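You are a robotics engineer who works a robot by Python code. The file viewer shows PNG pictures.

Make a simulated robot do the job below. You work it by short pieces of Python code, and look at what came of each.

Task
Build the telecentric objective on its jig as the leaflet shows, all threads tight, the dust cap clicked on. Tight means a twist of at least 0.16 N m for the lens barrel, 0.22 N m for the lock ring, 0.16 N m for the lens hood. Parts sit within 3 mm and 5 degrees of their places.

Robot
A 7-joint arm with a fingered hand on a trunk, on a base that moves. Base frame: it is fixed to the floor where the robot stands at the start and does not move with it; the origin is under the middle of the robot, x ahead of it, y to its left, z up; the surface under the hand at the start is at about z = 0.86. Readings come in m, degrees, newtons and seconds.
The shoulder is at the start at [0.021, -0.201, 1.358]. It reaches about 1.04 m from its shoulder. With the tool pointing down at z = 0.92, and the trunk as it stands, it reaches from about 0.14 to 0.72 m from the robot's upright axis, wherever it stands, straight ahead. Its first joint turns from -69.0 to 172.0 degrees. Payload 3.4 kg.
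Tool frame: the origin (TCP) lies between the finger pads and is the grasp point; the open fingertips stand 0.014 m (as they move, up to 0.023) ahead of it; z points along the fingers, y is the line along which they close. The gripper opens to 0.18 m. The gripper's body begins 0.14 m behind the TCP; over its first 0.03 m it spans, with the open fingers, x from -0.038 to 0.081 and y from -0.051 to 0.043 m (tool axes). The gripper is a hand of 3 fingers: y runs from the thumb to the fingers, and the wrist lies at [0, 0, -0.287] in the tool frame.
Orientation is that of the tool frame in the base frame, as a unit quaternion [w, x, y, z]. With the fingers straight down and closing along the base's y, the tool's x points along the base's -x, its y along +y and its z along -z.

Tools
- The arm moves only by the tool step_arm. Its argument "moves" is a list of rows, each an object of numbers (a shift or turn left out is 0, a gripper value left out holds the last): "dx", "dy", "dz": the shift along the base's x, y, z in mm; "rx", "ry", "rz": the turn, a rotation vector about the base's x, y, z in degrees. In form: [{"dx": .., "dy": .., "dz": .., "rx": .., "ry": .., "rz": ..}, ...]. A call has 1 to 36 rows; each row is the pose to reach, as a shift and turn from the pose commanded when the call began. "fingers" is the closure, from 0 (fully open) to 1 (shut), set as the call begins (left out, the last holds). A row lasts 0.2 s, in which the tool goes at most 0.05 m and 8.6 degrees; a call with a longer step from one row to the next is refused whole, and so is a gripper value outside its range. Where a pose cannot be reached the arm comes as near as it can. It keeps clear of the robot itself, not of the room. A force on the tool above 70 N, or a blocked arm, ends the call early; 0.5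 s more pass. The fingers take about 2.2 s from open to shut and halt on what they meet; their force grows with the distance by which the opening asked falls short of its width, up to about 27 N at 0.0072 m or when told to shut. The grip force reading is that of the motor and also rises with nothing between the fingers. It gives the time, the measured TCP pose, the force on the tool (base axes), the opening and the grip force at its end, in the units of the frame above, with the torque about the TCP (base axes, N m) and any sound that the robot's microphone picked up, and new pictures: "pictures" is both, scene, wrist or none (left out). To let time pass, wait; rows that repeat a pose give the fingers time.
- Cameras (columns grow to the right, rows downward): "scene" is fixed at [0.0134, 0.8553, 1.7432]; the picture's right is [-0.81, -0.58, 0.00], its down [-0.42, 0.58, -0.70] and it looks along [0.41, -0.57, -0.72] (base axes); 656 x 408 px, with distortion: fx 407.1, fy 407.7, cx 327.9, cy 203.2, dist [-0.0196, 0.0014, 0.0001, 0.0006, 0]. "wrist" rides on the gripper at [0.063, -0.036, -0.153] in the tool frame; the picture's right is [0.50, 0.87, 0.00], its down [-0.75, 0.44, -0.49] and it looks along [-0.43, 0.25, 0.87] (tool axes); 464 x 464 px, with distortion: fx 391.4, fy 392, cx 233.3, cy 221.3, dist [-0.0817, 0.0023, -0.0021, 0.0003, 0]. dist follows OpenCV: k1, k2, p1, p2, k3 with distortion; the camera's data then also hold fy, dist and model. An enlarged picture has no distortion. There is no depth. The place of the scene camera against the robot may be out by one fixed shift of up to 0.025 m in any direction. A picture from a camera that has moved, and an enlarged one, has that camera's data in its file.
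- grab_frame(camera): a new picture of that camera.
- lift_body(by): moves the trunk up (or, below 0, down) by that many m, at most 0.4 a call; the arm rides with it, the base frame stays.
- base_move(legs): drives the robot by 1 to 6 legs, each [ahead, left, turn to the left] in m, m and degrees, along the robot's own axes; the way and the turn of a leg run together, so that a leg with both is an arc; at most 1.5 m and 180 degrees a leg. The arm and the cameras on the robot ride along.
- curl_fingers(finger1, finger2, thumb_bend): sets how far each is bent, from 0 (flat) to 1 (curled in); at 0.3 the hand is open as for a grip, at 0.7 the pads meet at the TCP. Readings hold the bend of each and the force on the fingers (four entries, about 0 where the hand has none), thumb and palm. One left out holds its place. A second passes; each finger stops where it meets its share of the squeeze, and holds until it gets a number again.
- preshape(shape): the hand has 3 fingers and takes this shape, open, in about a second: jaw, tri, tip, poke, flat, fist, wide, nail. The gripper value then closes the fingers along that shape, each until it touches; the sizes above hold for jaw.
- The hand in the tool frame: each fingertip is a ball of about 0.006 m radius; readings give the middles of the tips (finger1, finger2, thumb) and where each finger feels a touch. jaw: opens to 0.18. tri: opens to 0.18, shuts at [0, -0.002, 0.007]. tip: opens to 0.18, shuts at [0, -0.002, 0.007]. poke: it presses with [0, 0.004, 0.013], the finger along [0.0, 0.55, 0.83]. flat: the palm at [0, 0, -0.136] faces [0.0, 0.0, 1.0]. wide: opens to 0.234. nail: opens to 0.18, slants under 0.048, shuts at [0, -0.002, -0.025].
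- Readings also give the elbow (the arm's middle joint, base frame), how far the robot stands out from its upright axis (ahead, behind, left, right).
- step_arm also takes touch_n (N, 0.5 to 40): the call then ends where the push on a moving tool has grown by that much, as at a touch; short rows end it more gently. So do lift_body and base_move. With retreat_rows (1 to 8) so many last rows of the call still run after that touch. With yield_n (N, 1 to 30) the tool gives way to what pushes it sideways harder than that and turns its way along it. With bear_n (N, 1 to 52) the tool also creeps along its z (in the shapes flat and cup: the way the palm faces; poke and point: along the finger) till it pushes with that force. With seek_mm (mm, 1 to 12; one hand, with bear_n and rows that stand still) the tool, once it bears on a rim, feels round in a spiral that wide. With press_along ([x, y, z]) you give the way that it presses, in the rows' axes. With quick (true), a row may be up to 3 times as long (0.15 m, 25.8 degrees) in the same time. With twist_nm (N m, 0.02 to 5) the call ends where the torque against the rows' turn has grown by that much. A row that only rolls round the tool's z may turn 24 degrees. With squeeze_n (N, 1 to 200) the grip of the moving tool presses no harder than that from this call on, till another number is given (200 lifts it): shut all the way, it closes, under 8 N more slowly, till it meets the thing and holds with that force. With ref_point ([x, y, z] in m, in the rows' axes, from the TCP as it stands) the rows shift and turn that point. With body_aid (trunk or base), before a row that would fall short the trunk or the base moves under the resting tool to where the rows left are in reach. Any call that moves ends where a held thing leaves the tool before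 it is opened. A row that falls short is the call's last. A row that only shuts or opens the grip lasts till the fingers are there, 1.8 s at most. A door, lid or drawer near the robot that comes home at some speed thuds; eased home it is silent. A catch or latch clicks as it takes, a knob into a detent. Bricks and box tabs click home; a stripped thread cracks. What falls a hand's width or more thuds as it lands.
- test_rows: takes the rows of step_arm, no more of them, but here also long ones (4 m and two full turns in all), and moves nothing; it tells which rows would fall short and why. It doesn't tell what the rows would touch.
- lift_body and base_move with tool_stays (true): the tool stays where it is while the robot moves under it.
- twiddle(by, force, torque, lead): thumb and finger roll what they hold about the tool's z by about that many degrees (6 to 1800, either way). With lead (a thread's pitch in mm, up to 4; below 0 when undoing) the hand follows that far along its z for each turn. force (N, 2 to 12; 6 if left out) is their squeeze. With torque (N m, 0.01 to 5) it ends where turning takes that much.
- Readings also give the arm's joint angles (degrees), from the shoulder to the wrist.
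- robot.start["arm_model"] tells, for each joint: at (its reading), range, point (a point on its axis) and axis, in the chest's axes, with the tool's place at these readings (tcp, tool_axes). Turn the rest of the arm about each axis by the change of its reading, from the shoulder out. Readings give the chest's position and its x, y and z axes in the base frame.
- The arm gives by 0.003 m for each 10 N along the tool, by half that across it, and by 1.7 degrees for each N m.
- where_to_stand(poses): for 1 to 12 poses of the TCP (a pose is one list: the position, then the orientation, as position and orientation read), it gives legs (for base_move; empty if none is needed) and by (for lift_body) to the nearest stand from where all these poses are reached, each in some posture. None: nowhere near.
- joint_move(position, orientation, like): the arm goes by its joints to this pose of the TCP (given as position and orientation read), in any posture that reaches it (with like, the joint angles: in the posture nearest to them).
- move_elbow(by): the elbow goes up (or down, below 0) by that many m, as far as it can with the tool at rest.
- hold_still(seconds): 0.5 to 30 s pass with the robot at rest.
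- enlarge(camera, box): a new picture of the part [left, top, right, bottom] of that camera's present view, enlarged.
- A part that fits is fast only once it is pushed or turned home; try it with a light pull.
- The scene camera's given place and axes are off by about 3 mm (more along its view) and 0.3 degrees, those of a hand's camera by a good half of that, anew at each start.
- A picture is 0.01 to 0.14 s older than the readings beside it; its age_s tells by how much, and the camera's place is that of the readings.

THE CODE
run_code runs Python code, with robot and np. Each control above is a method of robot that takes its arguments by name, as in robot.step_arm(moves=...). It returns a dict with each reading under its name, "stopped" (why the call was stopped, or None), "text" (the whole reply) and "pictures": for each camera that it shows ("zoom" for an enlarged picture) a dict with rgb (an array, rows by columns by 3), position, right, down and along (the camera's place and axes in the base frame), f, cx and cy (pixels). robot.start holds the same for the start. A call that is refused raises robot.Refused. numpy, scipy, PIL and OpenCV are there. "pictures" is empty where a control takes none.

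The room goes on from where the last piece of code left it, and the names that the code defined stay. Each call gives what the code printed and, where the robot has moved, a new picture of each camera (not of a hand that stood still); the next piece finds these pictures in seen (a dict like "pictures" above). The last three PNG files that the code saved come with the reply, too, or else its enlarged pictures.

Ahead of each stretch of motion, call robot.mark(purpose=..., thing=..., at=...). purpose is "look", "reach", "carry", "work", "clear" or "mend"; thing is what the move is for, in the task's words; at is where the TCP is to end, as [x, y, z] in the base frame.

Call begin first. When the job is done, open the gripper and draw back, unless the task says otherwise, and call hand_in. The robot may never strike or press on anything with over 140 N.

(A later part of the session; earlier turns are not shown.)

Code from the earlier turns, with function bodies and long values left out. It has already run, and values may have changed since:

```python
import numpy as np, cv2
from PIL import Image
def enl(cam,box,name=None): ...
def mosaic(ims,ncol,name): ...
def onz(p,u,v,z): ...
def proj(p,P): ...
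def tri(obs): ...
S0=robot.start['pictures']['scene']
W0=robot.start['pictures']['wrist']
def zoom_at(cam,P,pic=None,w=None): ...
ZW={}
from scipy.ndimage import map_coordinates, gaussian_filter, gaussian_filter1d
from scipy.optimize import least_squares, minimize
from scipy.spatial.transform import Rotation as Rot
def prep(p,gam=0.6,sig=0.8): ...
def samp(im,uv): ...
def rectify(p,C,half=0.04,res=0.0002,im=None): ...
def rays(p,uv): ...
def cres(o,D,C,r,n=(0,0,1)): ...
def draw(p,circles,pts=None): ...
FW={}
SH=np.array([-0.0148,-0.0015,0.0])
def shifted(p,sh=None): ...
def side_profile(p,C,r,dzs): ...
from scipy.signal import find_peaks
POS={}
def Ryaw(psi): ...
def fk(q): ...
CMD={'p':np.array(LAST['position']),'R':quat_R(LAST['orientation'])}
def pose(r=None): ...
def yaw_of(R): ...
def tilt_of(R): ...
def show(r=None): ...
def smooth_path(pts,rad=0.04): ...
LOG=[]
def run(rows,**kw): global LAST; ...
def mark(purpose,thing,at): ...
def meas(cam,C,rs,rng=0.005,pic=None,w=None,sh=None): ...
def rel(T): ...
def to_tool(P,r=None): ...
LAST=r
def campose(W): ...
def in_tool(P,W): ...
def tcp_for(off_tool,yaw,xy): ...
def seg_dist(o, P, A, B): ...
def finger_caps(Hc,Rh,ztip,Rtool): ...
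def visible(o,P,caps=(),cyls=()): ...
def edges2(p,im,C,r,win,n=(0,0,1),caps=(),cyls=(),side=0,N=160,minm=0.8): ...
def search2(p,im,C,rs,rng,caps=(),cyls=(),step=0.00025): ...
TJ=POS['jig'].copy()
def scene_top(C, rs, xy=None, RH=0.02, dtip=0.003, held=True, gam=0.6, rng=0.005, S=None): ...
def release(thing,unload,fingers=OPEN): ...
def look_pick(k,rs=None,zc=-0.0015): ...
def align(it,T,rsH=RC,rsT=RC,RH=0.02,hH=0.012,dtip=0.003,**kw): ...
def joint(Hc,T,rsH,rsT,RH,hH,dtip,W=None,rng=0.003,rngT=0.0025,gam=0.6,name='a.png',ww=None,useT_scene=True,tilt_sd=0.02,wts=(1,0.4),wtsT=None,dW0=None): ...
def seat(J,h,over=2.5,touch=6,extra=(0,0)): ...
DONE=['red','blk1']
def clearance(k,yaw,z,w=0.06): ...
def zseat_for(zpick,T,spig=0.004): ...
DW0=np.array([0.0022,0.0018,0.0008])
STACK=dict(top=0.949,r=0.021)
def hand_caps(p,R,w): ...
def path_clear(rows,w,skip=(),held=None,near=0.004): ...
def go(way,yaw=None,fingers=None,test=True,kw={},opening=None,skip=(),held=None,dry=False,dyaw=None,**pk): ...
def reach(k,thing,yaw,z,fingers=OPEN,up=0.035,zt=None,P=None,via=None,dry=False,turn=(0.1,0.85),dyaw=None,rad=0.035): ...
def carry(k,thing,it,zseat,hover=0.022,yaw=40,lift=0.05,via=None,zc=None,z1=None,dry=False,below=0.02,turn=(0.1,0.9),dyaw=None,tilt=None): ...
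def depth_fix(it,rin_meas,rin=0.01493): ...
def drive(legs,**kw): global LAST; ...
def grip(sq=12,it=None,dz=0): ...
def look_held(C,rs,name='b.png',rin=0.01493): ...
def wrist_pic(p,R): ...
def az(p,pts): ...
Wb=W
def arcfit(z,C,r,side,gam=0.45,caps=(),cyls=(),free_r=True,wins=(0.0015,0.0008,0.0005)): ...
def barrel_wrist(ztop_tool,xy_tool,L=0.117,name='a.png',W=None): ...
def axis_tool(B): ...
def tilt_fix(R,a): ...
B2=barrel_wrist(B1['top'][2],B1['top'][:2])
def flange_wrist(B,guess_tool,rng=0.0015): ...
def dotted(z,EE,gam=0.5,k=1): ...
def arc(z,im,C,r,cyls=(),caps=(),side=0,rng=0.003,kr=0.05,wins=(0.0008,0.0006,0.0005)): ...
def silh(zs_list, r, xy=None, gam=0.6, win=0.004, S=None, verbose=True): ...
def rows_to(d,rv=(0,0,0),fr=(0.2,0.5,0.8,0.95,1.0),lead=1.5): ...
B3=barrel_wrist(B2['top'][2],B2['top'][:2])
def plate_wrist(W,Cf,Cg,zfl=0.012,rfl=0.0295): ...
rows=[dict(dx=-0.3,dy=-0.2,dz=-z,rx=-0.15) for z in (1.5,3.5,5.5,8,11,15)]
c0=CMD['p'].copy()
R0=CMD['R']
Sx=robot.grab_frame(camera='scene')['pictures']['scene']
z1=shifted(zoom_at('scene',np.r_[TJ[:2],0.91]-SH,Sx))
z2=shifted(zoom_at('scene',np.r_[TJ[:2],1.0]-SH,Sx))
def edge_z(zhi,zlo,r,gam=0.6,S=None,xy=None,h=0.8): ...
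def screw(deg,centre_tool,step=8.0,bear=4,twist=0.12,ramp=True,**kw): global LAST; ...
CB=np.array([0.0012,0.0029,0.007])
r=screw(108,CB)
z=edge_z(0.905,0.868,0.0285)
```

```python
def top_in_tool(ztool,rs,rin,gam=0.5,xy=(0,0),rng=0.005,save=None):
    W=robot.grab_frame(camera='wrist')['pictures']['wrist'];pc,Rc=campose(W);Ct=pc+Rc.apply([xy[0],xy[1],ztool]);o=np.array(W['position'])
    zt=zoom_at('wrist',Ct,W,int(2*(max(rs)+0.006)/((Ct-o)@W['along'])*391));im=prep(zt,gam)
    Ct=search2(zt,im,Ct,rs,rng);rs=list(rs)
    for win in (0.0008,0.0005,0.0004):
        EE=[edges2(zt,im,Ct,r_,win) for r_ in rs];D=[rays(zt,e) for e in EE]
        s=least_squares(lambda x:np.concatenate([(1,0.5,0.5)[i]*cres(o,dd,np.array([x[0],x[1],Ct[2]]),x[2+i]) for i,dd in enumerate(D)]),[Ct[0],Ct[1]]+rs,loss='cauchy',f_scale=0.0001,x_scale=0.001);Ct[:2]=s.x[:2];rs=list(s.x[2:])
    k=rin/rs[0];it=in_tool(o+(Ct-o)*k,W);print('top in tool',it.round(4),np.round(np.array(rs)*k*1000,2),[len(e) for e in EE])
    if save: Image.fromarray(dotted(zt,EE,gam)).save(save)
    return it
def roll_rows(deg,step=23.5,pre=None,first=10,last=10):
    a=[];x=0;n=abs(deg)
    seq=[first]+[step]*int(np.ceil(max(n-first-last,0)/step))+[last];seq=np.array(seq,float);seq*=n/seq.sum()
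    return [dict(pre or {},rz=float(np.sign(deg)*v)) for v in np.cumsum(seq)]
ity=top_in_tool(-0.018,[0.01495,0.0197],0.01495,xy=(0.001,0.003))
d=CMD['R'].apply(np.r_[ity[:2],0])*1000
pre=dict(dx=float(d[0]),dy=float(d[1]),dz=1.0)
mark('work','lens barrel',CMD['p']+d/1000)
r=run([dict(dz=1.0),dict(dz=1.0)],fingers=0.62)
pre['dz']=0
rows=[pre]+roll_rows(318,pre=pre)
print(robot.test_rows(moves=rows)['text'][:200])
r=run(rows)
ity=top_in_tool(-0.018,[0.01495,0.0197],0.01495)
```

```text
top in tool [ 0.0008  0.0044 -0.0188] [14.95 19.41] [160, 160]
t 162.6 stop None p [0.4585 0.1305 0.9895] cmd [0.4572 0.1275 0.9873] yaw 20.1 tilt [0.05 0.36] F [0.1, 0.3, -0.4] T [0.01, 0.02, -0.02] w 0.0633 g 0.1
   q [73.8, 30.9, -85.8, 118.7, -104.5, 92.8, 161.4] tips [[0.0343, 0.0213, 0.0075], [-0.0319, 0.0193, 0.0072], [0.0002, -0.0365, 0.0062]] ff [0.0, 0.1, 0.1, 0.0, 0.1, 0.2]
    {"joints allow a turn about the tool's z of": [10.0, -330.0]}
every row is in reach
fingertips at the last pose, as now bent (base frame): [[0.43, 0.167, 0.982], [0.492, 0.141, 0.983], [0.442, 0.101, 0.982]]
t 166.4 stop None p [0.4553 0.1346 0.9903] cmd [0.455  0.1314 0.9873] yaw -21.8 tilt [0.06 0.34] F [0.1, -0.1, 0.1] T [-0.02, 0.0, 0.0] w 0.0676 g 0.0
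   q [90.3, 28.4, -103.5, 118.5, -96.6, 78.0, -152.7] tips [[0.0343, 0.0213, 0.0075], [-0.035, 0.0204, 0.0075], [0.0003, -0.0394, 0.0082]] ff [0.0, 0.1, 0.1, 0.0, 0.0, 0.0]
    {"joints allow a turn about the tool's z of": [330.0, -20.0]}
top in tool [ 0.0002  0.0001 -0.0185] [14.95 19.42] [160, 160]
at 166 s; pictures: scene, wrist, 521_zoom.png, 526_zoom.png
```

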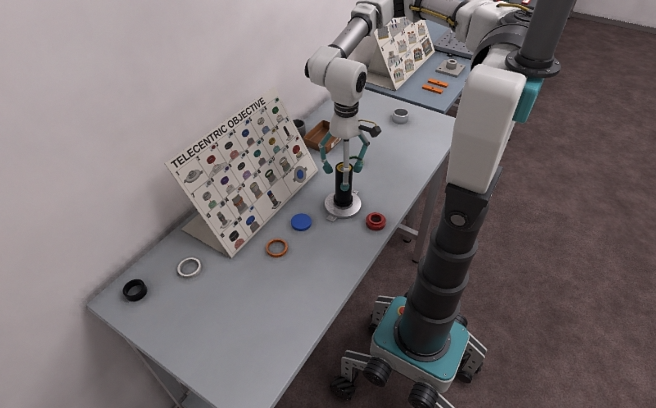

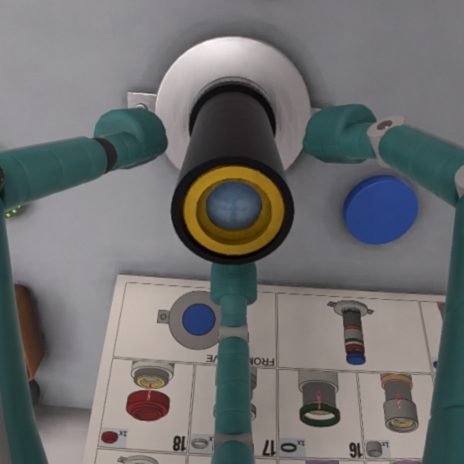

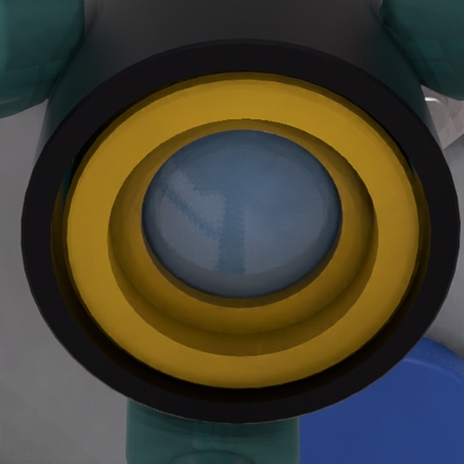

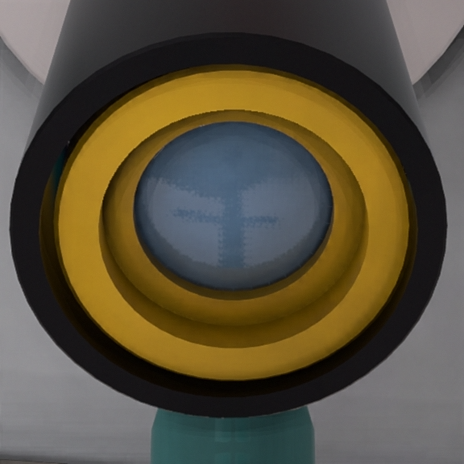

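```python
r=run([dict()],fingers=1.0,squeeze_n=9)
def screw(deg,centre_tool=None,step=12.0,bear=3,twist=0.12,**kw):
    global LAST
    angs=[];a=0;i=0
    while a<abs(deg)-1e-6:
        a=min(abs(deg),a+min(step,4+4*i));angs.append(a);i+=1
    sg=-1 if deg>0 else 1
    ref=np.zeros(3) if centre_tool is None else CMD['R'].apply(centre_tool);p0_=CMD['p'].copy();R0_=CMD['R'];y0=yaw_of(pose()[1]);z0=pose()[0][2];q0=LAST['joint angles'][6]
    args=dict(moves=[dict(rz=sg*a) for a in angs],ref_point=None if centre_tool is None else [float(v) for v in ref],bear_n=bear,twist_nm=twist,**kw)
    r=robot.step_arm(**{k:v for k,v in args.items() if v is not None});LAST=r;LOG.append({k:v for k,v in r.items() if k!='pictures'})
    dy=(yaw_of(pose()[1])-y0)
    turned=sg*abs(deg) if not r['stopped'] else (sg*((sg*dy+10)%360-10))
    Rz=Rot.from_euler('z',turned,degrees=True);CMD['R']=Rz*R0_;CMD['p']=p0_+ref-Rz.apply(ref)
    if bear: CMD['p'][2]=p0_[2]+pose()[0][2]-z0
    print('turned',round(turned,1));show(r);return r
r=screw(315)
z=edge_z(0.905,0.868,0.0285)
```

```text
t 168.0 stop None p [0.4554 0.1345 0.9901] cmd [0.455  0.1314 0.9873] yaw -22.0 tilt [0.07 0.34] F [-1.0, -1.8, -0.5] T [0.01, -0.02, 0.02] w 0.0435 g 8.4
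   q [90.3, 28.3, -103.5, 118.4, -96.6, 78.0, -152.6] tips [[0.0243, 0.014, 0.0077], [-0.0237, 0.0138, 0.0067], [-0.0005, -0.0282, 0.0069]] ff [6.6, 7.6, 0.0, 0.0, 8.6, 0.0]
    {'mean force': [0.13, -0.33, 0.04], 'touch': [[0.0197, 0.0127, 0.0076], [-0.02, 0.0122, 0.0076], [-0.0006, -0.0234, 0.0072]], "joints allow a turn about the tool's z of": [330.0, -20.0]}
turned -315
t 174.3 stop None p [0.4552 0.1349 0.9882] cmd [0.455  0.1314 0.9854] yaw 23.0 tilt [0.09 0.14] F [-0.4, -3.1, 2.4] T [-0.07, 0.0, 0.05] w 0.0441 g 8.8
   q [67.8, 29.4, -79.4, 118.5, -107.6, 98.5, 157.7] tips [[0.0237, 0.0155, 0.0067], [-0.0231, 0.012, 0.0072], [-0.0005, -0.0282, 0.0069]] ff [8.0, 8.7, 0.1, 0.1, 10.1, 0.0]
    {'touch': [[0.021, 0.0123, 0.007], [-0.0192, 0.0121, 0.0074], [0.0005, -0.0245, 0.0071]], "joints allow a turn about the tool's z of": [20.0, -330.0]}
edges [(0.9024, 1.1), (0.8942, 5.2), (0.8927, 1.5), (0.8819, 11.7), (0.8787, 2.6), (0.8741, 1.6), (0.872, 4.5)]
at 174 s; pictures: scene, wrist, 531_zoom.png
```

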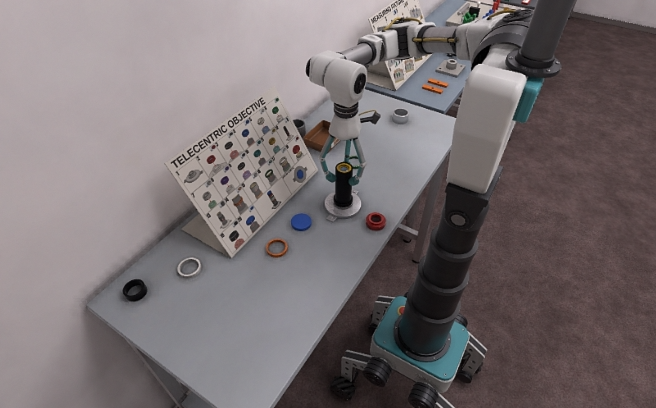

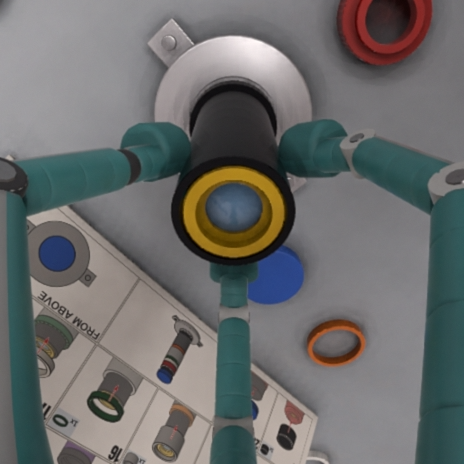

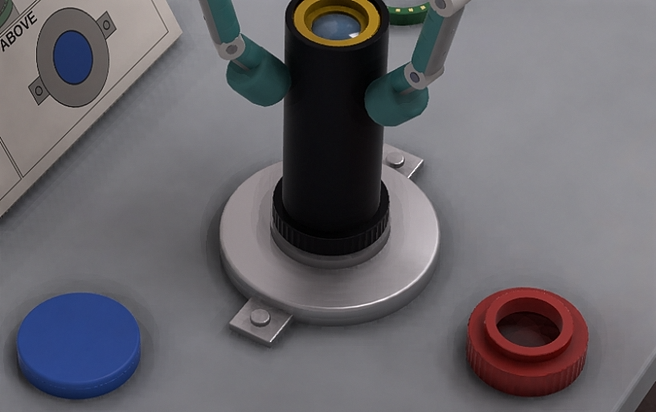

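```python
def rewind(deg,opening=0.63,unload=1.0,sq=9):
    run([dict(dz=unload),dict(dz=unload)],fingers=opening)
    rows=roll_rows(deg);t=robot.test_rows(moves=rows)
    if t.get('would fall short'): raise RuntimeError(t['text'])
    run(rows)
    return run([dict()],fingers=1.0,squeeze_n=sq)
print(LAST['elbow'])
r=rewind(315)
r=screw(315,step=10)
z=edge_z(0.905,0.868,0.0285);print(LAST['elbow'])
```

```text
[0.4913, -0.2131, 1.2316]
t 175.2 stop None p [0.4549 0.135  0.9878] cmd [0.455  0.1314 0.9864] yaw 23.1 tilt [-0.05  0.22] F [0.0, 1.3, -0.4] T [0.0, 0.01, 0.01] w 0.0588 g 0.0
   q [67.8, 29.5, -79.4, 118.6, -107.6, 98.4, 157.5] tips [[0.0297, 0.0184, 0.0066], [-0.0295, 0.0165, 0.0077], [0.0003, -0.0357, 0.0074]] ff [0.1, 0.0, 0.1, 0.0, 0.0, 0.0]
    {"joints allow a turn about the tool's z of": [20.0, -330.0]}
t 178.9 stop None p [0.4555 0.135  0.9881] cmd [0.455  0.1314 0.9864] yaw -21.7 tilt [0.25 0.07] F [-0.2, 0.6, 1.1] T [0.02, 0.0, 0.03] w 0.0666 g 0.0
   q [88.0, 28.6, -101.1, 118.4, -98.0, 80.4, -152.9] tips [[0.0344, 0.0206, 0.0073], [-0.0341, 0.0199, 0.007], [0.0001, -0.0387, 0.0073]] ff [0.0, 0.0, 0.0, 0.0, 0.1, 0.0]
    {"joints allow a turn about the tool's z of": [330.0, -20.0]}
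t 180.9 stop None p [0.4552 0.1349 0.9877] cmd [0.455  0.1314 0.9864] yaw -21.7 tilt [0.18 0.32] F [-0.8, -1.4, 1.2] T [-0.03, -0.02, 0.02] w 0.0449 g 8.9
   q [87.9, 28.6, -101.1, 118.4, -98.0, 80.3, -152.9] tips [[0.023, 0.0141, 0.0068], [-0.0246, 0.0137, 0.0074], [-0.0001, -0.0282, 0.0069]] ff [7.7, 7.7, 0.0, 0.0, 9.1, 0.1]
    {'mean force': [-0.22, -0.61, 0.03], 'touch': [[0.0202, 0.012, 0.0067], [-0.0198, 0.0115, 0.0065], [0.0001, -0.0252, 0.0072]], "joints allow a turn about the tool's z of": [330.0, -20.0]}
turned -315
t 188.0 stop None p [0.4555 0.1348 0.985 ] cmd [0.455  0.1314 0.9837] yaw 23.4 tilt [-0.25  0.07] F [0.0, -2.4, 2.7] T [-0.02, 0.0, 0.07] w 0.0449 g 8.6
   q [63.6, 28.8, -74.9, 118.5, -109.8, 102.1, 155.6] tips [[0.0228, 0.0141, 0.0063], [-0.0237, 0.0152, 0.0071], [-0.0001, -0.0282, 0.0069]] ff [7.9, 8.0, 0.0, 0.1, 8.8, 0.1]
    {'touch': [[0.0204, 0.0135, 0.0069], [-0.0192, 0.0122, 0.0075], [-0.0003, -0.0237, 0.0071]], "joints allow a turn about the tool's z of": [20.0, -330.0]}
edges [(0.9013, 1.1), (0.8934, 5.6), (0.8919, 2.0), (0.8811, 10.9), (0.8784, 4.1), (0.8741, 1.6), (0.872, 4.6)]
[0.4829, -0.2138, 1.2095]
at 188 s; pictures: scene, wrist, 539_zoom.png
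```

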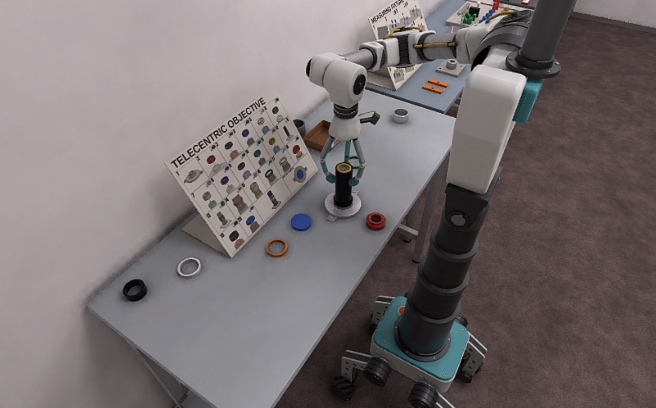

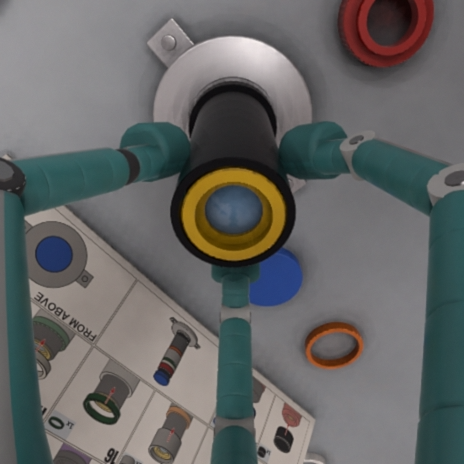

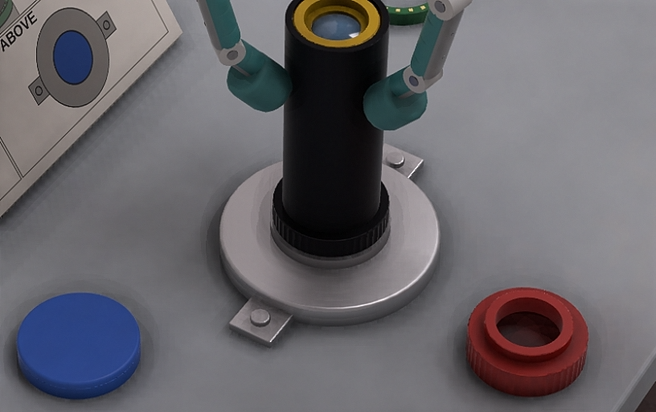

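```python
r=rewind(315)
r=screw(315,step=8,twist=0.13)
z=edge_z(0.905,0.868,0.0285);print(LAST['elbow'])
```

```text
t 189.2 stop None p [0.4549 0.1357 0.9857] cmd [0.455  0.1314 0.9847] yaw 23.4 tilt [-0.27  0.18] F [-0.4, 0.0, 0.1] T [0.01, 0.0, 0.0] w 0.066 g 0.1
   q [63.5, 28.9, -74.8, 118.5, -109.8, 102.1, 155.7] tips [[0.0329, 0.0203, 0.0073], [-0.033, 0.0191, 0.0072], [-0.0002, -0.0404, 0.0069]] ff [0.0, 0.0, 0.0, 0.1, 0.0, 0.1]
    {"joints allow a turn about the tool's z of": [20.0, -330.0]}
t 192.7 stop None p [0.4549 0.1357 0.9852] cmd [0.455  0.1314 0.9847] yaw -21.5 tilt [0.02 0.11] F [0.0, -0.5, -0.1] T [0.0, 0.02, 0.0] w 0.0667 g 0.0
   q [86.1, 28.8, -99.7, 118.1, -98.9, 81.4, -153.5] tips [[0.0337, 0.0202, 0.0077], [-0.0338, 0.019, 0.0072], [-0.0002, -0.0404, 0.0069]] ff [0.0, 0.0, 0.1, 0.0, 0.0, 0.1]
    {"joints allow a turn about the tool's z of": [330.0, -20.0]}
t 194.3 stop None p [0.4552 0.1359 0.9853] cmd [0.455  0.1314 0.9847] yaw -21.7 tilt [-0.09  0.13] F [-1.4, 0.9, 0.2] T [0.03, 0.01, -0.02] w 0.0466 g 8.9
   q [86.1, 28.8, -99.8, 118.1, -98.9, 81.4, -153.4] tips [[0.0219, 0.013, 0.0067], [-0.0244, 0.0136, 0.007], [-0.0001, -0.0286, 0.0064]] ff [8.0, 7.4, 0.0, 0.0, 8.0, 0.0]
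    {'mean force': [-0.03, -0.23, 0.05], 'touch': [[0.0204, 0.0113, 0.0066], [-0.0199, 0.0119, 0.0075], [0.0004, -0.0249, 0.0062]], "joints allow a turn about the tool's z of": [330.0, -20.0]}
Traceback (most recent call last):
  File "code79", line 3, in <module>
    r=screw(315,step=8,twist=0.13)
  File "code77", line 11, in screw
    r=robot.step_arm(**{k:v for k,v in args.items() if v is not None});LAST=r;LOG.append({k:v for k,v in r.items() if k!='pictures'})
Refused: the rows must be a list of 1 to 36 entries
at 194 s; pictures: scene, wrist
```

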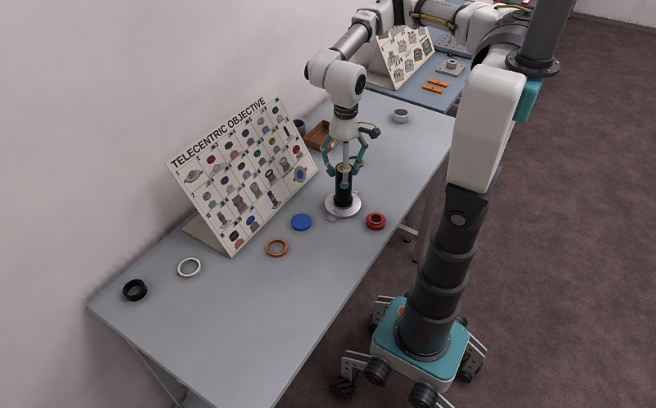

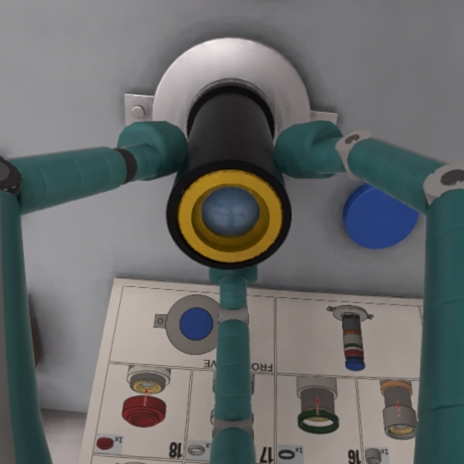

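```python
r=screw(315,step=9.2,twist=0.13)
z=edge_z(0.905,0.868,0.0285);print(LAST['elbow'])
```

```text
turned -141.8
t 198.4 stop stopped in row 17: the torque grew by the amount asked; the commanded pose is now the measured one p [0.4568 0.1337 0.9831] cmd [0.455  0.1314 0.9825] yaw -163.4 tilt [-0.08 -0.24] F [4.2, -0.6, 1.0] T [-0.05, 0.02, 0.2] w 0.0459 g 9.3
   q [76.5, 29.6, -89.5, 117.9, -103.4, 90.5, -13.8] tips [[0.0217, 0.0138, 0.0061], [-0.023, 0.0173, 0.0067], [-0.0007, -0.0282, 0.006]] ff [7.3, 9.5, 0.1, 0.0, 7.6, 0.0]
    {'touch': [[0.018, 0.0121, 0.0065], [-0.0197, 0.0151, 0.0067], [-0.0009, -0.0246, 0.0066]], "joints allow a turn about the tool's z of": [190.0, -160.0], 'stopped in row 17': 'the torque grew by the amount asked; the commanded pose is now the measured one'}
edges [(0.8931, 4.9), (0.8915, 2.2), (0.8808, 12.6), (0.8744, 1.6), (0.872, 5.2)]
[0.5051, -0.2116, 1.2796]
at 198 s; pictures: scene, wrist, 548_zoom.png
```

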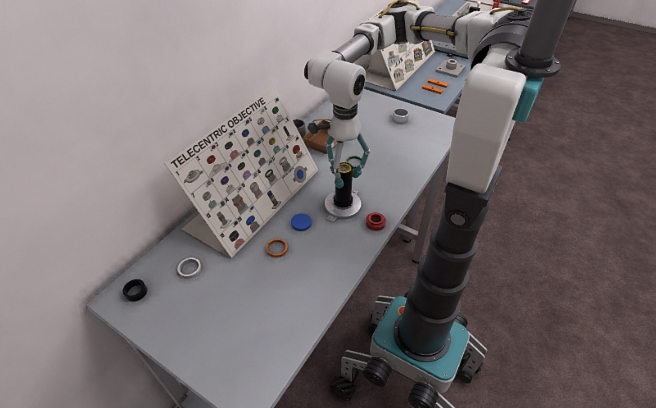

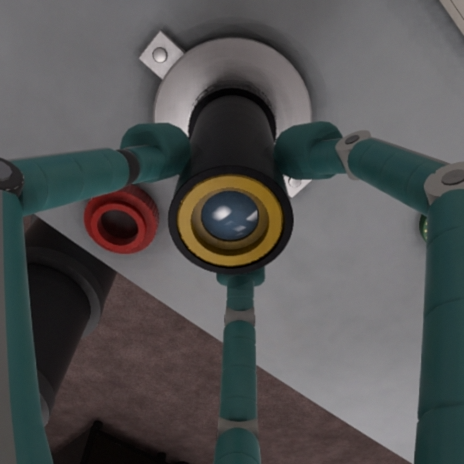

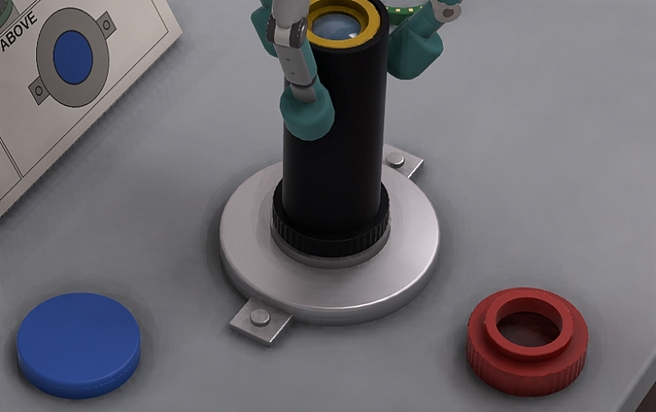

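```python
r=run([dict(rz=-1),dict(rz=-2),dict(rz=-3),dict(rz=-3),dict(rz=-3)],twist_nm=0.1,squeeze_n=13)
print(r['text'])
```

```text
t 200.3 stop None p [0.4572 0.1335 0.9832] cmd [0.455  0.1314 0.9825] yaw -166.0 tilt [-0.17 -0.48] F [4.1, -3.3, 0.1] T [-0.02, -0.03, 0.24] w 0.0453 g 13.2
   q [76.4, 29.5, -89.3, 117.7, -103.4, 90.8, -11.2] tips [[0.0207, 0.0139, 0.0063], [-0.023, 0.0153, 0.0066], [-0.0007, -0.0282, 0.006]] ff [10.4, 13.5, 0.1, 0.1, 11.4, 0.0]
    {'mean force': [4.13, -2.18, 0.42], 'touch': [[0.0175, 0.0113, 0.0061], [-0.0213, 0.0135, 0.0075], [-0.0005, -0.0239, 0.0055]], "joints allow a turn about the tool's z of": [190.0, -160.0]}
t: 200.3
position: [0.4572, 0.1335, 0.9832]
orientation: [0.004, 0.993, 0.122, -0.002]
wrist_force: [4.1, -3.3, 0.1]
mean force: [4.13, -2.18, 0.42]
torque: [-0.02, -0.03, 0.24]
gripper_width: 0.0453
grasp_force: 13.2
shape: jaw
bend: [0.62, 0.6, 0.59]
finger forces: [10.4, 13.5, 0.1, 0.1, 11.4, 0.0]
fingertips: [[0.0207, 0.0139, 0.0063], [-0.023, 0.0153, 0.0066], [-0.0007, -0.0282, 0.006]]
touch: [[0.0175, 0.0113, 0.0061], [-0.0213, 0.0135, 0.0075], [-0.0005, -0.0239, 0.0055]]
joint angles: [76.4, 29.5, -89.3, 117.7, -103.4, 90.8, -11.2]
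elbow: [0.5075, -0.2145, 1.2797]
joints allow a turn about the tool's z of: [190.0, -160.0]
trunk travel left (down, up): [-0.468, 0.075]
robot x, y, heading: [0.1179, 0.1221, 4.8]
stands out: [0.463, 0.282, 0.267, 0.431]
chest position: [0.1219, 0.1148, 1.3622]
chest axes: [[0.9967, 0.0814, -0.0063], [-0.0814, 0.9967, 0.0038], [0.0066, -0.0032, 1.0]]
at 200 s; pictures: scene, wrist
```

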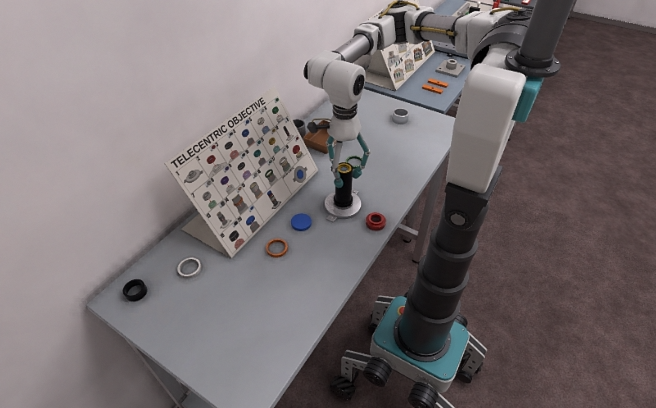

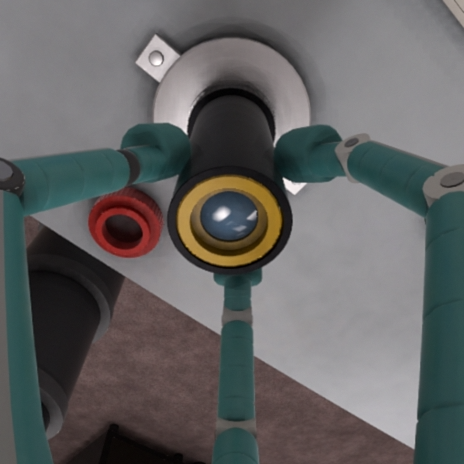

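```python
DONE.append('barrel');STACK.update(top=1.012,r=0.025)
r=release('lens barrel',0.5,fingers=0.615)
r2=run([dict()]) if False else None
pT,RT=pose();Wc=robot.grab_frame(camera='wrist')['pictures']['wrist'];print(campose(Wc)[0],pT)
ity=top_in_tool(-0.022,[0.01495,0.0197],0.01495)
def plane_view(z,O,e1,e2,r1,r2,res=0.00025,gam=0.7,grid=0.01):
    a=np.arange(r1[0],r1[1],res);b=np.arange(r2[1],r2[0],-res);A,Bm=np.meshgrid(a,b)
    P=np.array(O)+A.reshape(-1,1)*e1+Bm.reshape(-1,1)*e2
    I=samp((255*(z['rgb']/255)**gam),proj(z,P)).reshape(len(b),len(a),3).astype(np.uint8).copy()
    for v in np.arange(np.ceil(r1[0]/grid)*grid,r1[1],grid):
        for w in np.arange(np.ceil(r2[0]/grid)*grid,r2[1],grid):
            cv2.circle(I,(int(round((v-r1[0])/res)),int(round((r2[1]-w)/res))),2 if abs(v)<1e-6 or abs(w)<1e-6 else 1,(255,0,0),-1)
    return I
Rh=campose(Wc)[1];O=np.r_[TJ[:2],1.0095]-Rh.apply(ity)
zs=shifted(enl('scene',[270,95,420,205]))
u=Rh.apply([np.cos(np.radians(150)),np.sin(np.radians(150)),0]);print(O,np.degrees(np.arctan2(u[1],u[0])))
Image.fromarray(plane_view(zs,O,u,np.array([0,0,1.]),(-0.02,0.11),(-0.03,0.17))).save('a.png')
zs2=shifted(enl('scene',[260,30,440,200]));Image.fromarray(plane_view(zs2,O,np.array([-0.85,-0.53,0]),np.array([0,0,1.]),(-0.14,0.14),(0.0,0.42),res=0.0005,grid=0.02)).save('b.png')
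zs3=enl('scene',[100,330,225,408]);Image.fromarray((255*(zs3['rgb']/255)**0.6).astype(np.uint8)).save('c.png')
```

```text
t 202.3 stop None p [0.4552 0.1341 0.9844] cmd [0.455  0.1314 0.983 ] yaw -166.0 tilt [-0.19 -0.37] F [0.0, 0.4, 0.7] T [0.01, 0.02, 0.03] w 0.0685 g 0.0
   q [76.3, 29.6, -89.3, 117.9, -103.4, 90.7, -11.1] tips [[0.0356, 0.0206, 0.0072], [-0.0344, 0.0191, 0.0064], [-0.0011, -0.0404, 0.0072]] ff [0.0, 0.1, 0.0, 0.1, 0.0, 0.0]
    {"joints allow a turn about the tool's z of": [190.0, -160.0]}
[0.45496444 0.13277818 0.98472885] [0.4552 0.1341 0.9844]
top in tool [-0.0005  0.0004 -0.0239] [14.95 19.6 ] [160, 150]
[0.45820013 0.1360211  0.98561591] -136.01575077299628
at 202 s; pictures: scene, wrist, a.png, b.png, c.png
```

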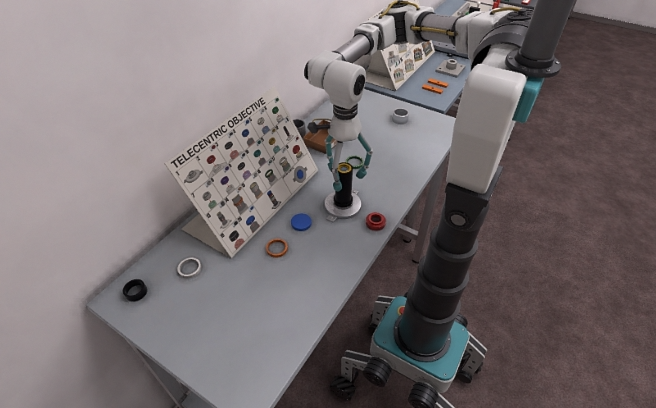

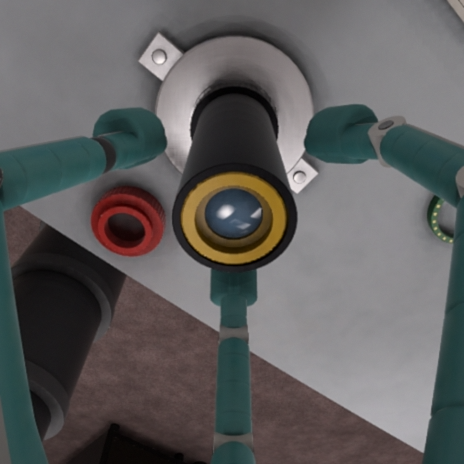

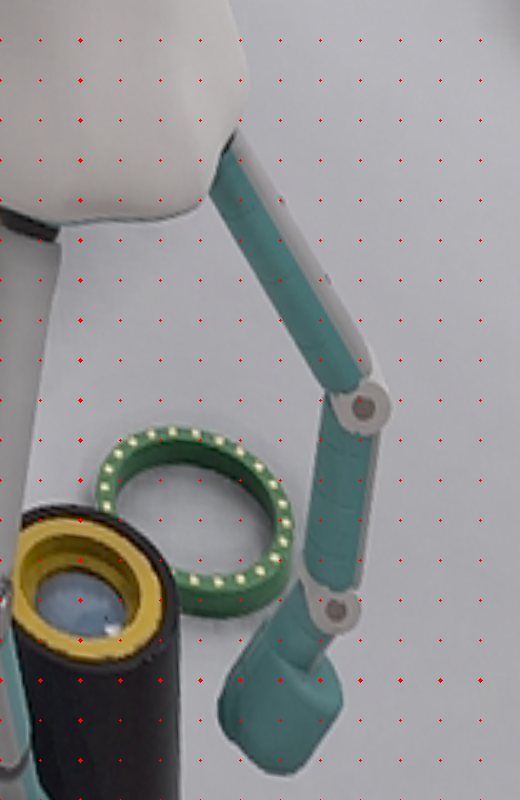

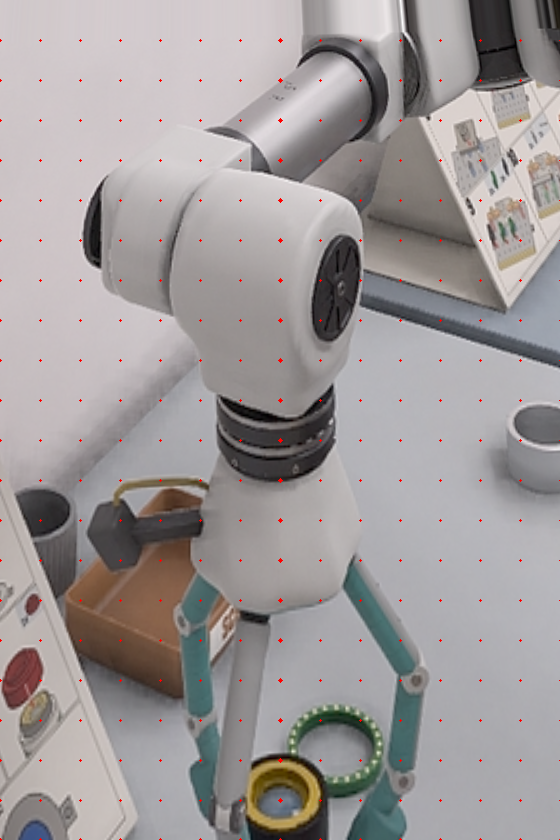

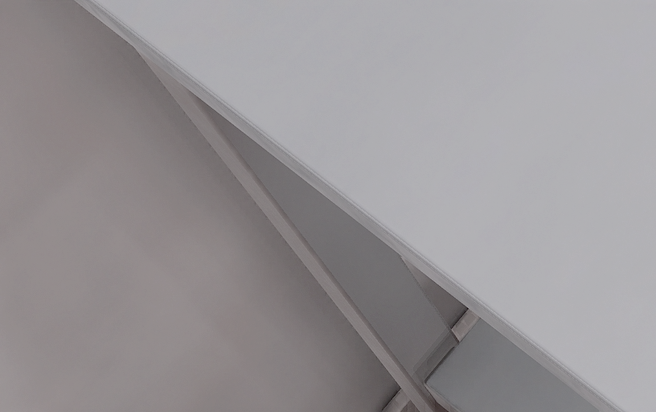

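```python
zs3=shifted(enl('scene',[150,365,215,408]));I=(255*(zs3['rgb']/255)**0.6).astype(np.uint8);Image.fromarray(I).save('c.png');print(I.shape)
# back edge of the bench, and wall planes behind it
e0=onz(shifted(S0),86,305,0.86);e1=onz(shifted(S0),345,84,0.86);tdir=(e0-e1)/np.linalg.norm(e0-e1);nrm=np.array([tdir[1],-tdir[0],0]);print(e0,e1,nrm)
for nm,Wp,pts in (('hover',B2['W'],[(60,312),(140,310),(165,309)]),('low',B3['W'],[(50,348),(130,346),(160,345)]),('barrel',Wb,[(424,0),(458,48)])):
    print(nm,[(onz(Wp,u,v,0.859).round(3).tolist(),round(float((onz(Wp,u,v,0.859)-e0)@nrm),4)) for u,v in pts])
print('sleeve to edge',(POS['grip']-e0)@nrm)
def wallview(p,gap,y=(-0.25,0.05),z=(0.88,1.05),res=0.001):
    O=e0+nrm*gap;O=O+tdir*((0-O[1])/tdir[1]);O[2]=0
    a=np.arange(y[0],y[1],res);b=np.arange(z[1],z[0],-res);A,Bm=np.meshgrid(a,b);P=O+A.reshape(-1,1)*tdir+Bm.reshape(-1,1)*np.array([0,0,1.])
    return samp(p['rgb'].astype(float),proj(p,P)).reshape(len(b),len(a),3).mean(-1)
outs=[]
for p in (shifted(S0),W0,B2['W'],B3['W']):
    V=wallview(p,0.02,y=(-0.35,0.08),z=(0.86,1.15));V=gaussian_filter(V,3)-gaussian_filter(V,25);outs.append(np.repeat(np.clip(128+V*35,0,255).astype(np.uint8)[...,None],3,2))
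mosaic(outs,2,'a.png');
```

```text
(412, 656, 3)
[0.77983156 0.78252931 0.86      ] [ 0.85142407 -0.46258739  0.86      ] [0.99835104 0.05740382 0.        ]
hover [([0.826, -0.167, 0.859], -0.008), ([0.824, -0.03, 0.859], -0.0025), ([0.823, 0.012, 0.859], -0.0013)]
low [([0.832, -0.162, 0.859], -0.0017), ([0.829, -0.036, 0.859], 0.0022), ([0.828, 0.01, 0.859], 0.0036)]
barrel [([0.843, -0.394, 0.859], -0.0044), ([0.849, -0.441, 0.859], -0.0015)]
sleeve to edge -0.03305890665832845
at 202 s; pictures: c.png, a.png
```

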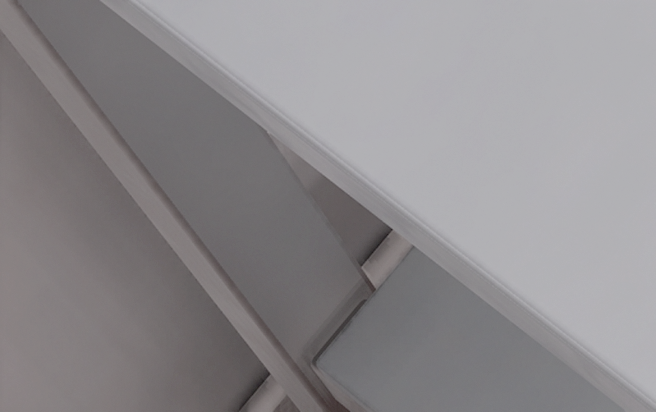

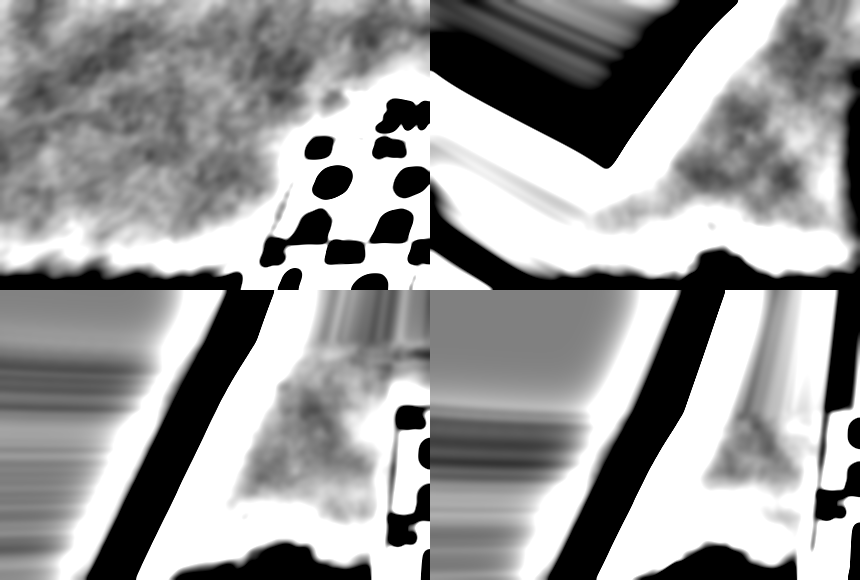

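```python
for nm,(u,v),zz in (('floor',(288,397),0),('floor',(277,410),0)):
    P=onz(zs3,u,v,zz);print(nm,P.round(3),round(float((P-e0)@nrm),4))
for (u,v) in ((392,230),(362,264),(268,375),(241,409)):
    print([(zz,round(float((onz(zs3,u,v,zz)-e0)@nrm),4)) for zz in (0.06,0.08,0.1)])
Image.fromarray(I[330:412,220:350]).resize((1040,656),Image.BICUBIC).save('c.png')
```

```text
floor [0.812 0.757 0.   ] 0.0306
floor [0.812 0.764 0.   ] 0.0306
[(0.06, 0.0156), (0.08, 0.0062), (0.1, -0.0032)]
[(0.06, 0.0161), (0.08, 0.0067), (0.1, -0.0027)]
[(0.06, 0.0163), (0.08, 0.0069), (0.1, -0.0025)]
[(0.06, 0.0158), (0.08, 0.0064), (0.1, -0.0031)]
at 202 s; pictures: c.png
```

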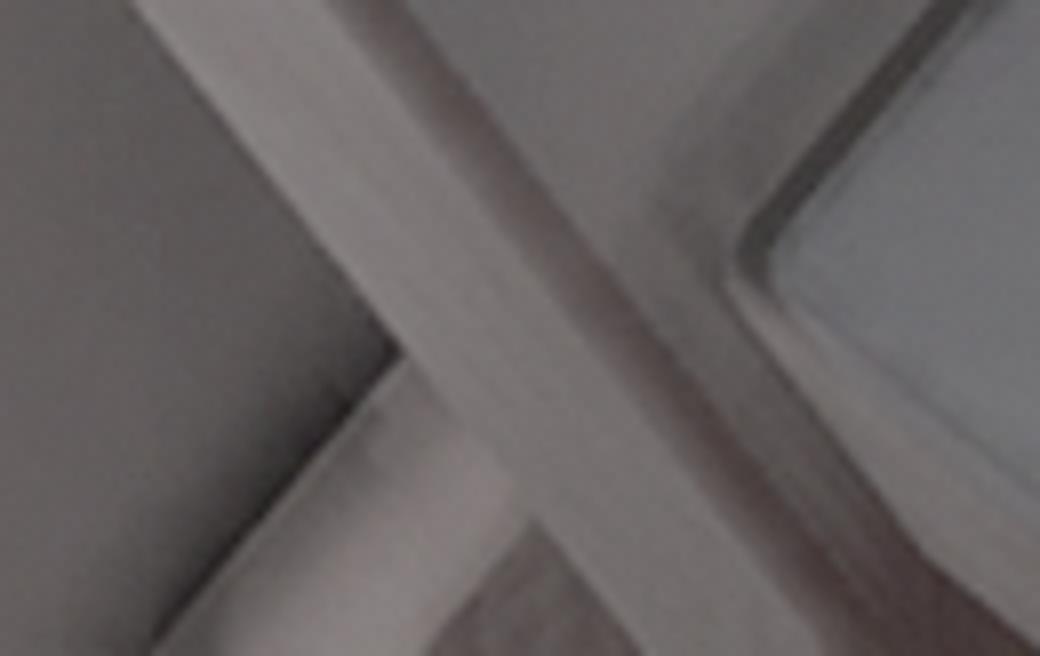

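```python
zs4=shifted(enl('scene',[566,0,656,56]));I=(255*(zs4['rgb']/255)**0.7).astype(np.uint8)
zs5=shifted(enl('scene',[330,40,439,108]));I2=(255*(zs5['rgb']/255)**0.8).astype(np.uint8)
mosaic([I,I2],2,'c.png');
```

```text
at 202 s; pictures: c.png
```

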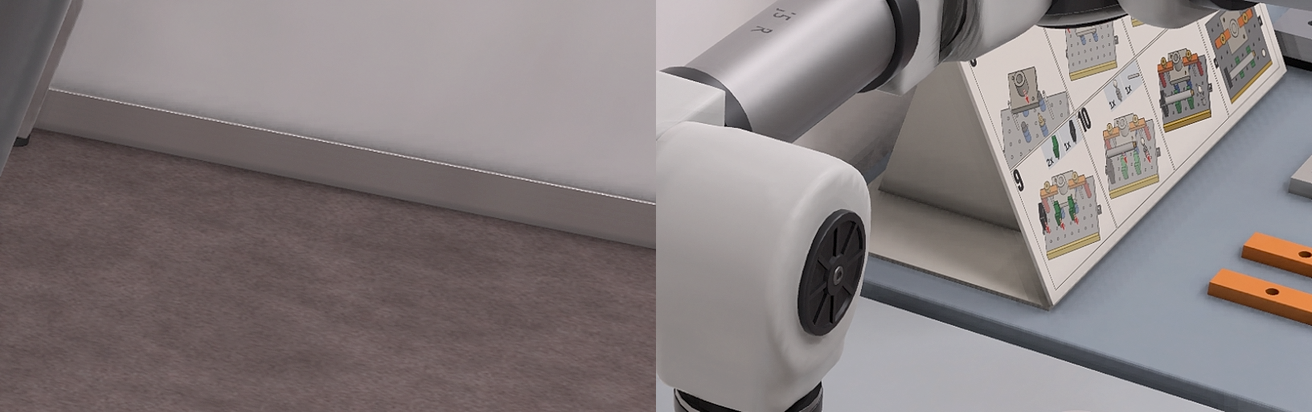

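```python
WALL=lambda P:0.028-(np.array(P)-e0)@nrm
def arm_wall(r=None):
    r=r or LAST;P,R,pts=fk(r['joint angles']);ca=np.array(r['chest axes']).T;cp=np.array(r['chest position'])
    el=np.array(r['elbow']);p,Rt=pose(r);wr=p+Rt.apply([0,0,-0.287]);f=wr-el;f/=np.linalg.norm(f);zt=Rt.apply([0,0,1.])
    side=np.cross(zt,f);side/=np.linalg.norm(side)
    if side[:2]@np.array([f[1],-f[0]])<0: side=-side
    ext=max(0.095*(side@nrm),-0.045*(side@nrm))+0.045*np.sqrt(1-(side@nrm)**2)
    print('elbow',el,'forearm az %.0f'%np.degrees(np.arctan2(f[1],f[0])),'wrist to wall mm %.0f'%((WALL(wr)-ext)*1000))
CMD['R']=pose()[1]
ya=33.3;p=CMD['p']
Rg=Rot.from_rotvec(np.r_[-5*tdir[:2]/np.linalg.norm(tdir[:2]),0],degrees=True)*Ryaw(ya);print(tilt_of(Rg))
dyaw=(ya-yaw_of(CMD['R']))%360-360
tl=(Rg*(Rot.from_euler('z',dyaw,degrees=True)*CMD['R']).inv()).as_rotvec(degrees=True);print(dyaw,tl)
mark('reach','grey grip sleeve',[0.793,-0.073,0.904])
way=[[p[0],p[1],1.055],[0.53,-0.075,1.04],[0.70,-0.085,0.985],[0.762,-0.076,0.955]]
rows=go(way,dyaw=dyaw,tilt=tl[:2],opening=0.069,skip=('grip',),rad=0.05,turn=(0.08,0.95),w=8.0,dry=True)
```

```text
[4.98542189 0.28665494]
-160.70778272725022 [-0.12222636 -4.93857177 -0.01844197]
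clear mm [(14, 'stack'), (37, 'leaflet'), (42, 'tray19')] rows 27
at 202 s; pictures: scene, wrist
```

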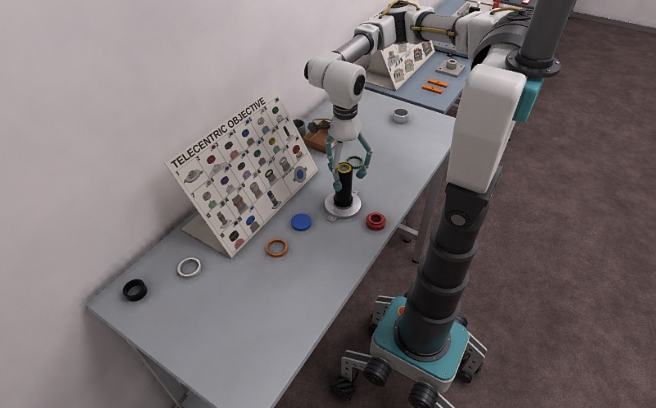

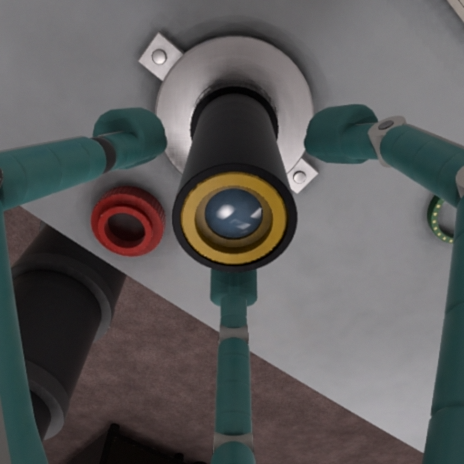

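```python
r=run(rows);arm_wall()
Wg=robot.grab_frame(camera='wrist')['pictures']['wrist']
RG=[0.0245,0.0288]
m=meas('wrist',POS['grip']-DW0,RG,pic=Wg,rng=0.006);print(m['C'],m['rs'],campose(Wg)[0]-CMD['p'])
print(tri([(m['z'],*proj(m['z'],m['C'])[0]),(ZW['grip'],*proj(ZW['grip'],FW['grip'][0])[0])]))
Image.fromarray(draw(m['z'],[(m['C'],r_) for r_ in m['rs']])).save('a.png')
```

```text
t 208.1 stop None p [ 0.7633 -0.0723  0.9545] cmd [ 0.762 -0.076  0.955] yaw 33.2 tilt [4.75 0.1 ] F [0.3, 0.1, 0.4] T [0.05, 0.01, 0.0] w 0.0689 g 0.1
   q [72.7, 43.4, -77.8, 74.1, -105.1, 82.5, 91.5] tips [[0.0356, 0.0206, 0.0072], [-0.0344, 0.0191, 0.0064], [-0.0004, -0.0415, 0.0075]] ff [0.0, 0.0, 0.0, 0.1, 0.0, 0.0]
    {"joints allow a turn about the tool's z of": [80.0, -260.0]}
elbow [ 0.4619 -0.2996  1.2757] forearm az 39 wrist to wall mm 25
[ 0.79374024 -0.07028071  0.9022    ] [0.02471491 0.02885908] [0.0002851  0.00207264 0.00216541]
(array([ 0.79265121, -0.07090398,  0.90651923]), [np.float64(0.0008691490124849341), np.float64(0.0008691490124849027)])
at 208 s; pictures: scene, wrist, a.png
```

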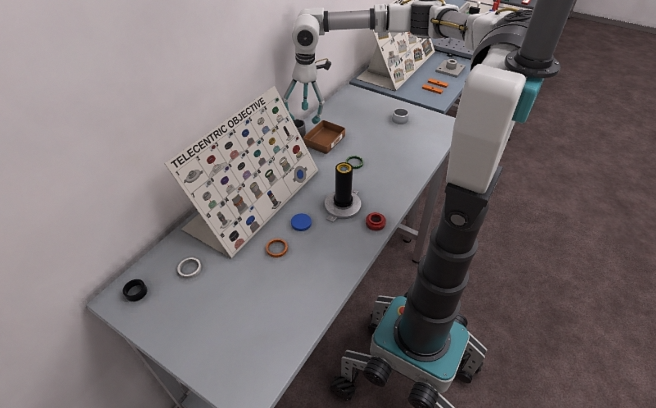

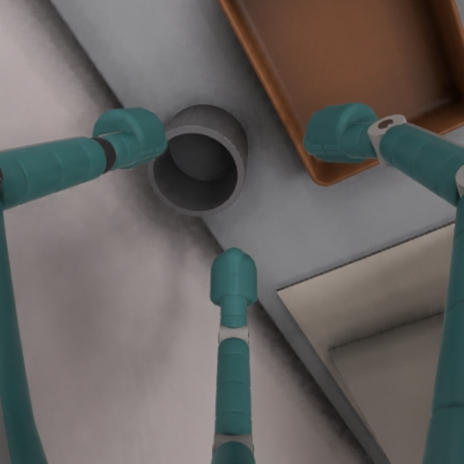

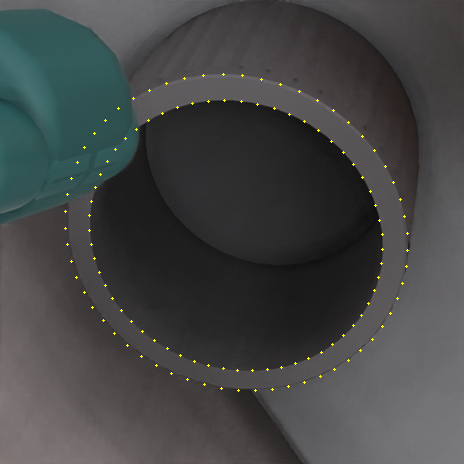

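```python
zg=m['z'];im=prep(zg,0.5);o=np.array(zg['position'])
k=0.0245/m['rs'][0];Ctop=o+(m['C']-o)*k;print('top by radius',Ctop,m['rs']*k)
# far inner wall meets the bench / outer wall meets the bench
for Ct_ in (Ctop,m['C']):
  rr=np.array([0.0245,0.0288]) if Ct_ is Ctop else m['rs']
  for r_,sgn in ((rr[0],-1),(rr[1],1)):
    a0=np.arctan2(o[1]-Ct_[1],o[0]-Ct_[0])+(np.pi if sgn<0 else 0);th=a0+np.linspace(-0.6,0.6,40);dzs=np.arange(0.025,0.06,0.0002)
    V=np.array([samp(im,proj(zg,np.stack([Ct_[0]+r_*np.cos(th),Ct_[1]+r_*np.sin(th),np.full(40,Ct_[2]-dz)],1))) for dz in dzs])
    G=np.median(np.linalg.norm(np.gradient(V,axis=0),axis=-1),axis=1);print(sgn,'height',dzs[G.argmax()].round(4))
outs=[]
for zz in (0.890,0.895):
    for p_ in (Wg,B2['W'],W0):
        R,g=rectify(p_,np.array([0.745,-0.07,zz]),0.06,0.0003,255*(p_['rgb']/255)**0.7);R=R.astype(np.uint8).copy()
        for t in np.arange(0,401,100/3): R[int(t),:8]=255;R[:8,int(t)]=255
        outs.append(R)
mosaic(outs,3,'a.png');
```

```text
top by radius [ 0.79307035 -0.07087825  0.90397908] [0.0245     0.02860814]
-1 height 0.0428
1 height 0.0424
-1 height 0.0432
1 height 0.0434
at 208 s; pictures: a.png
```

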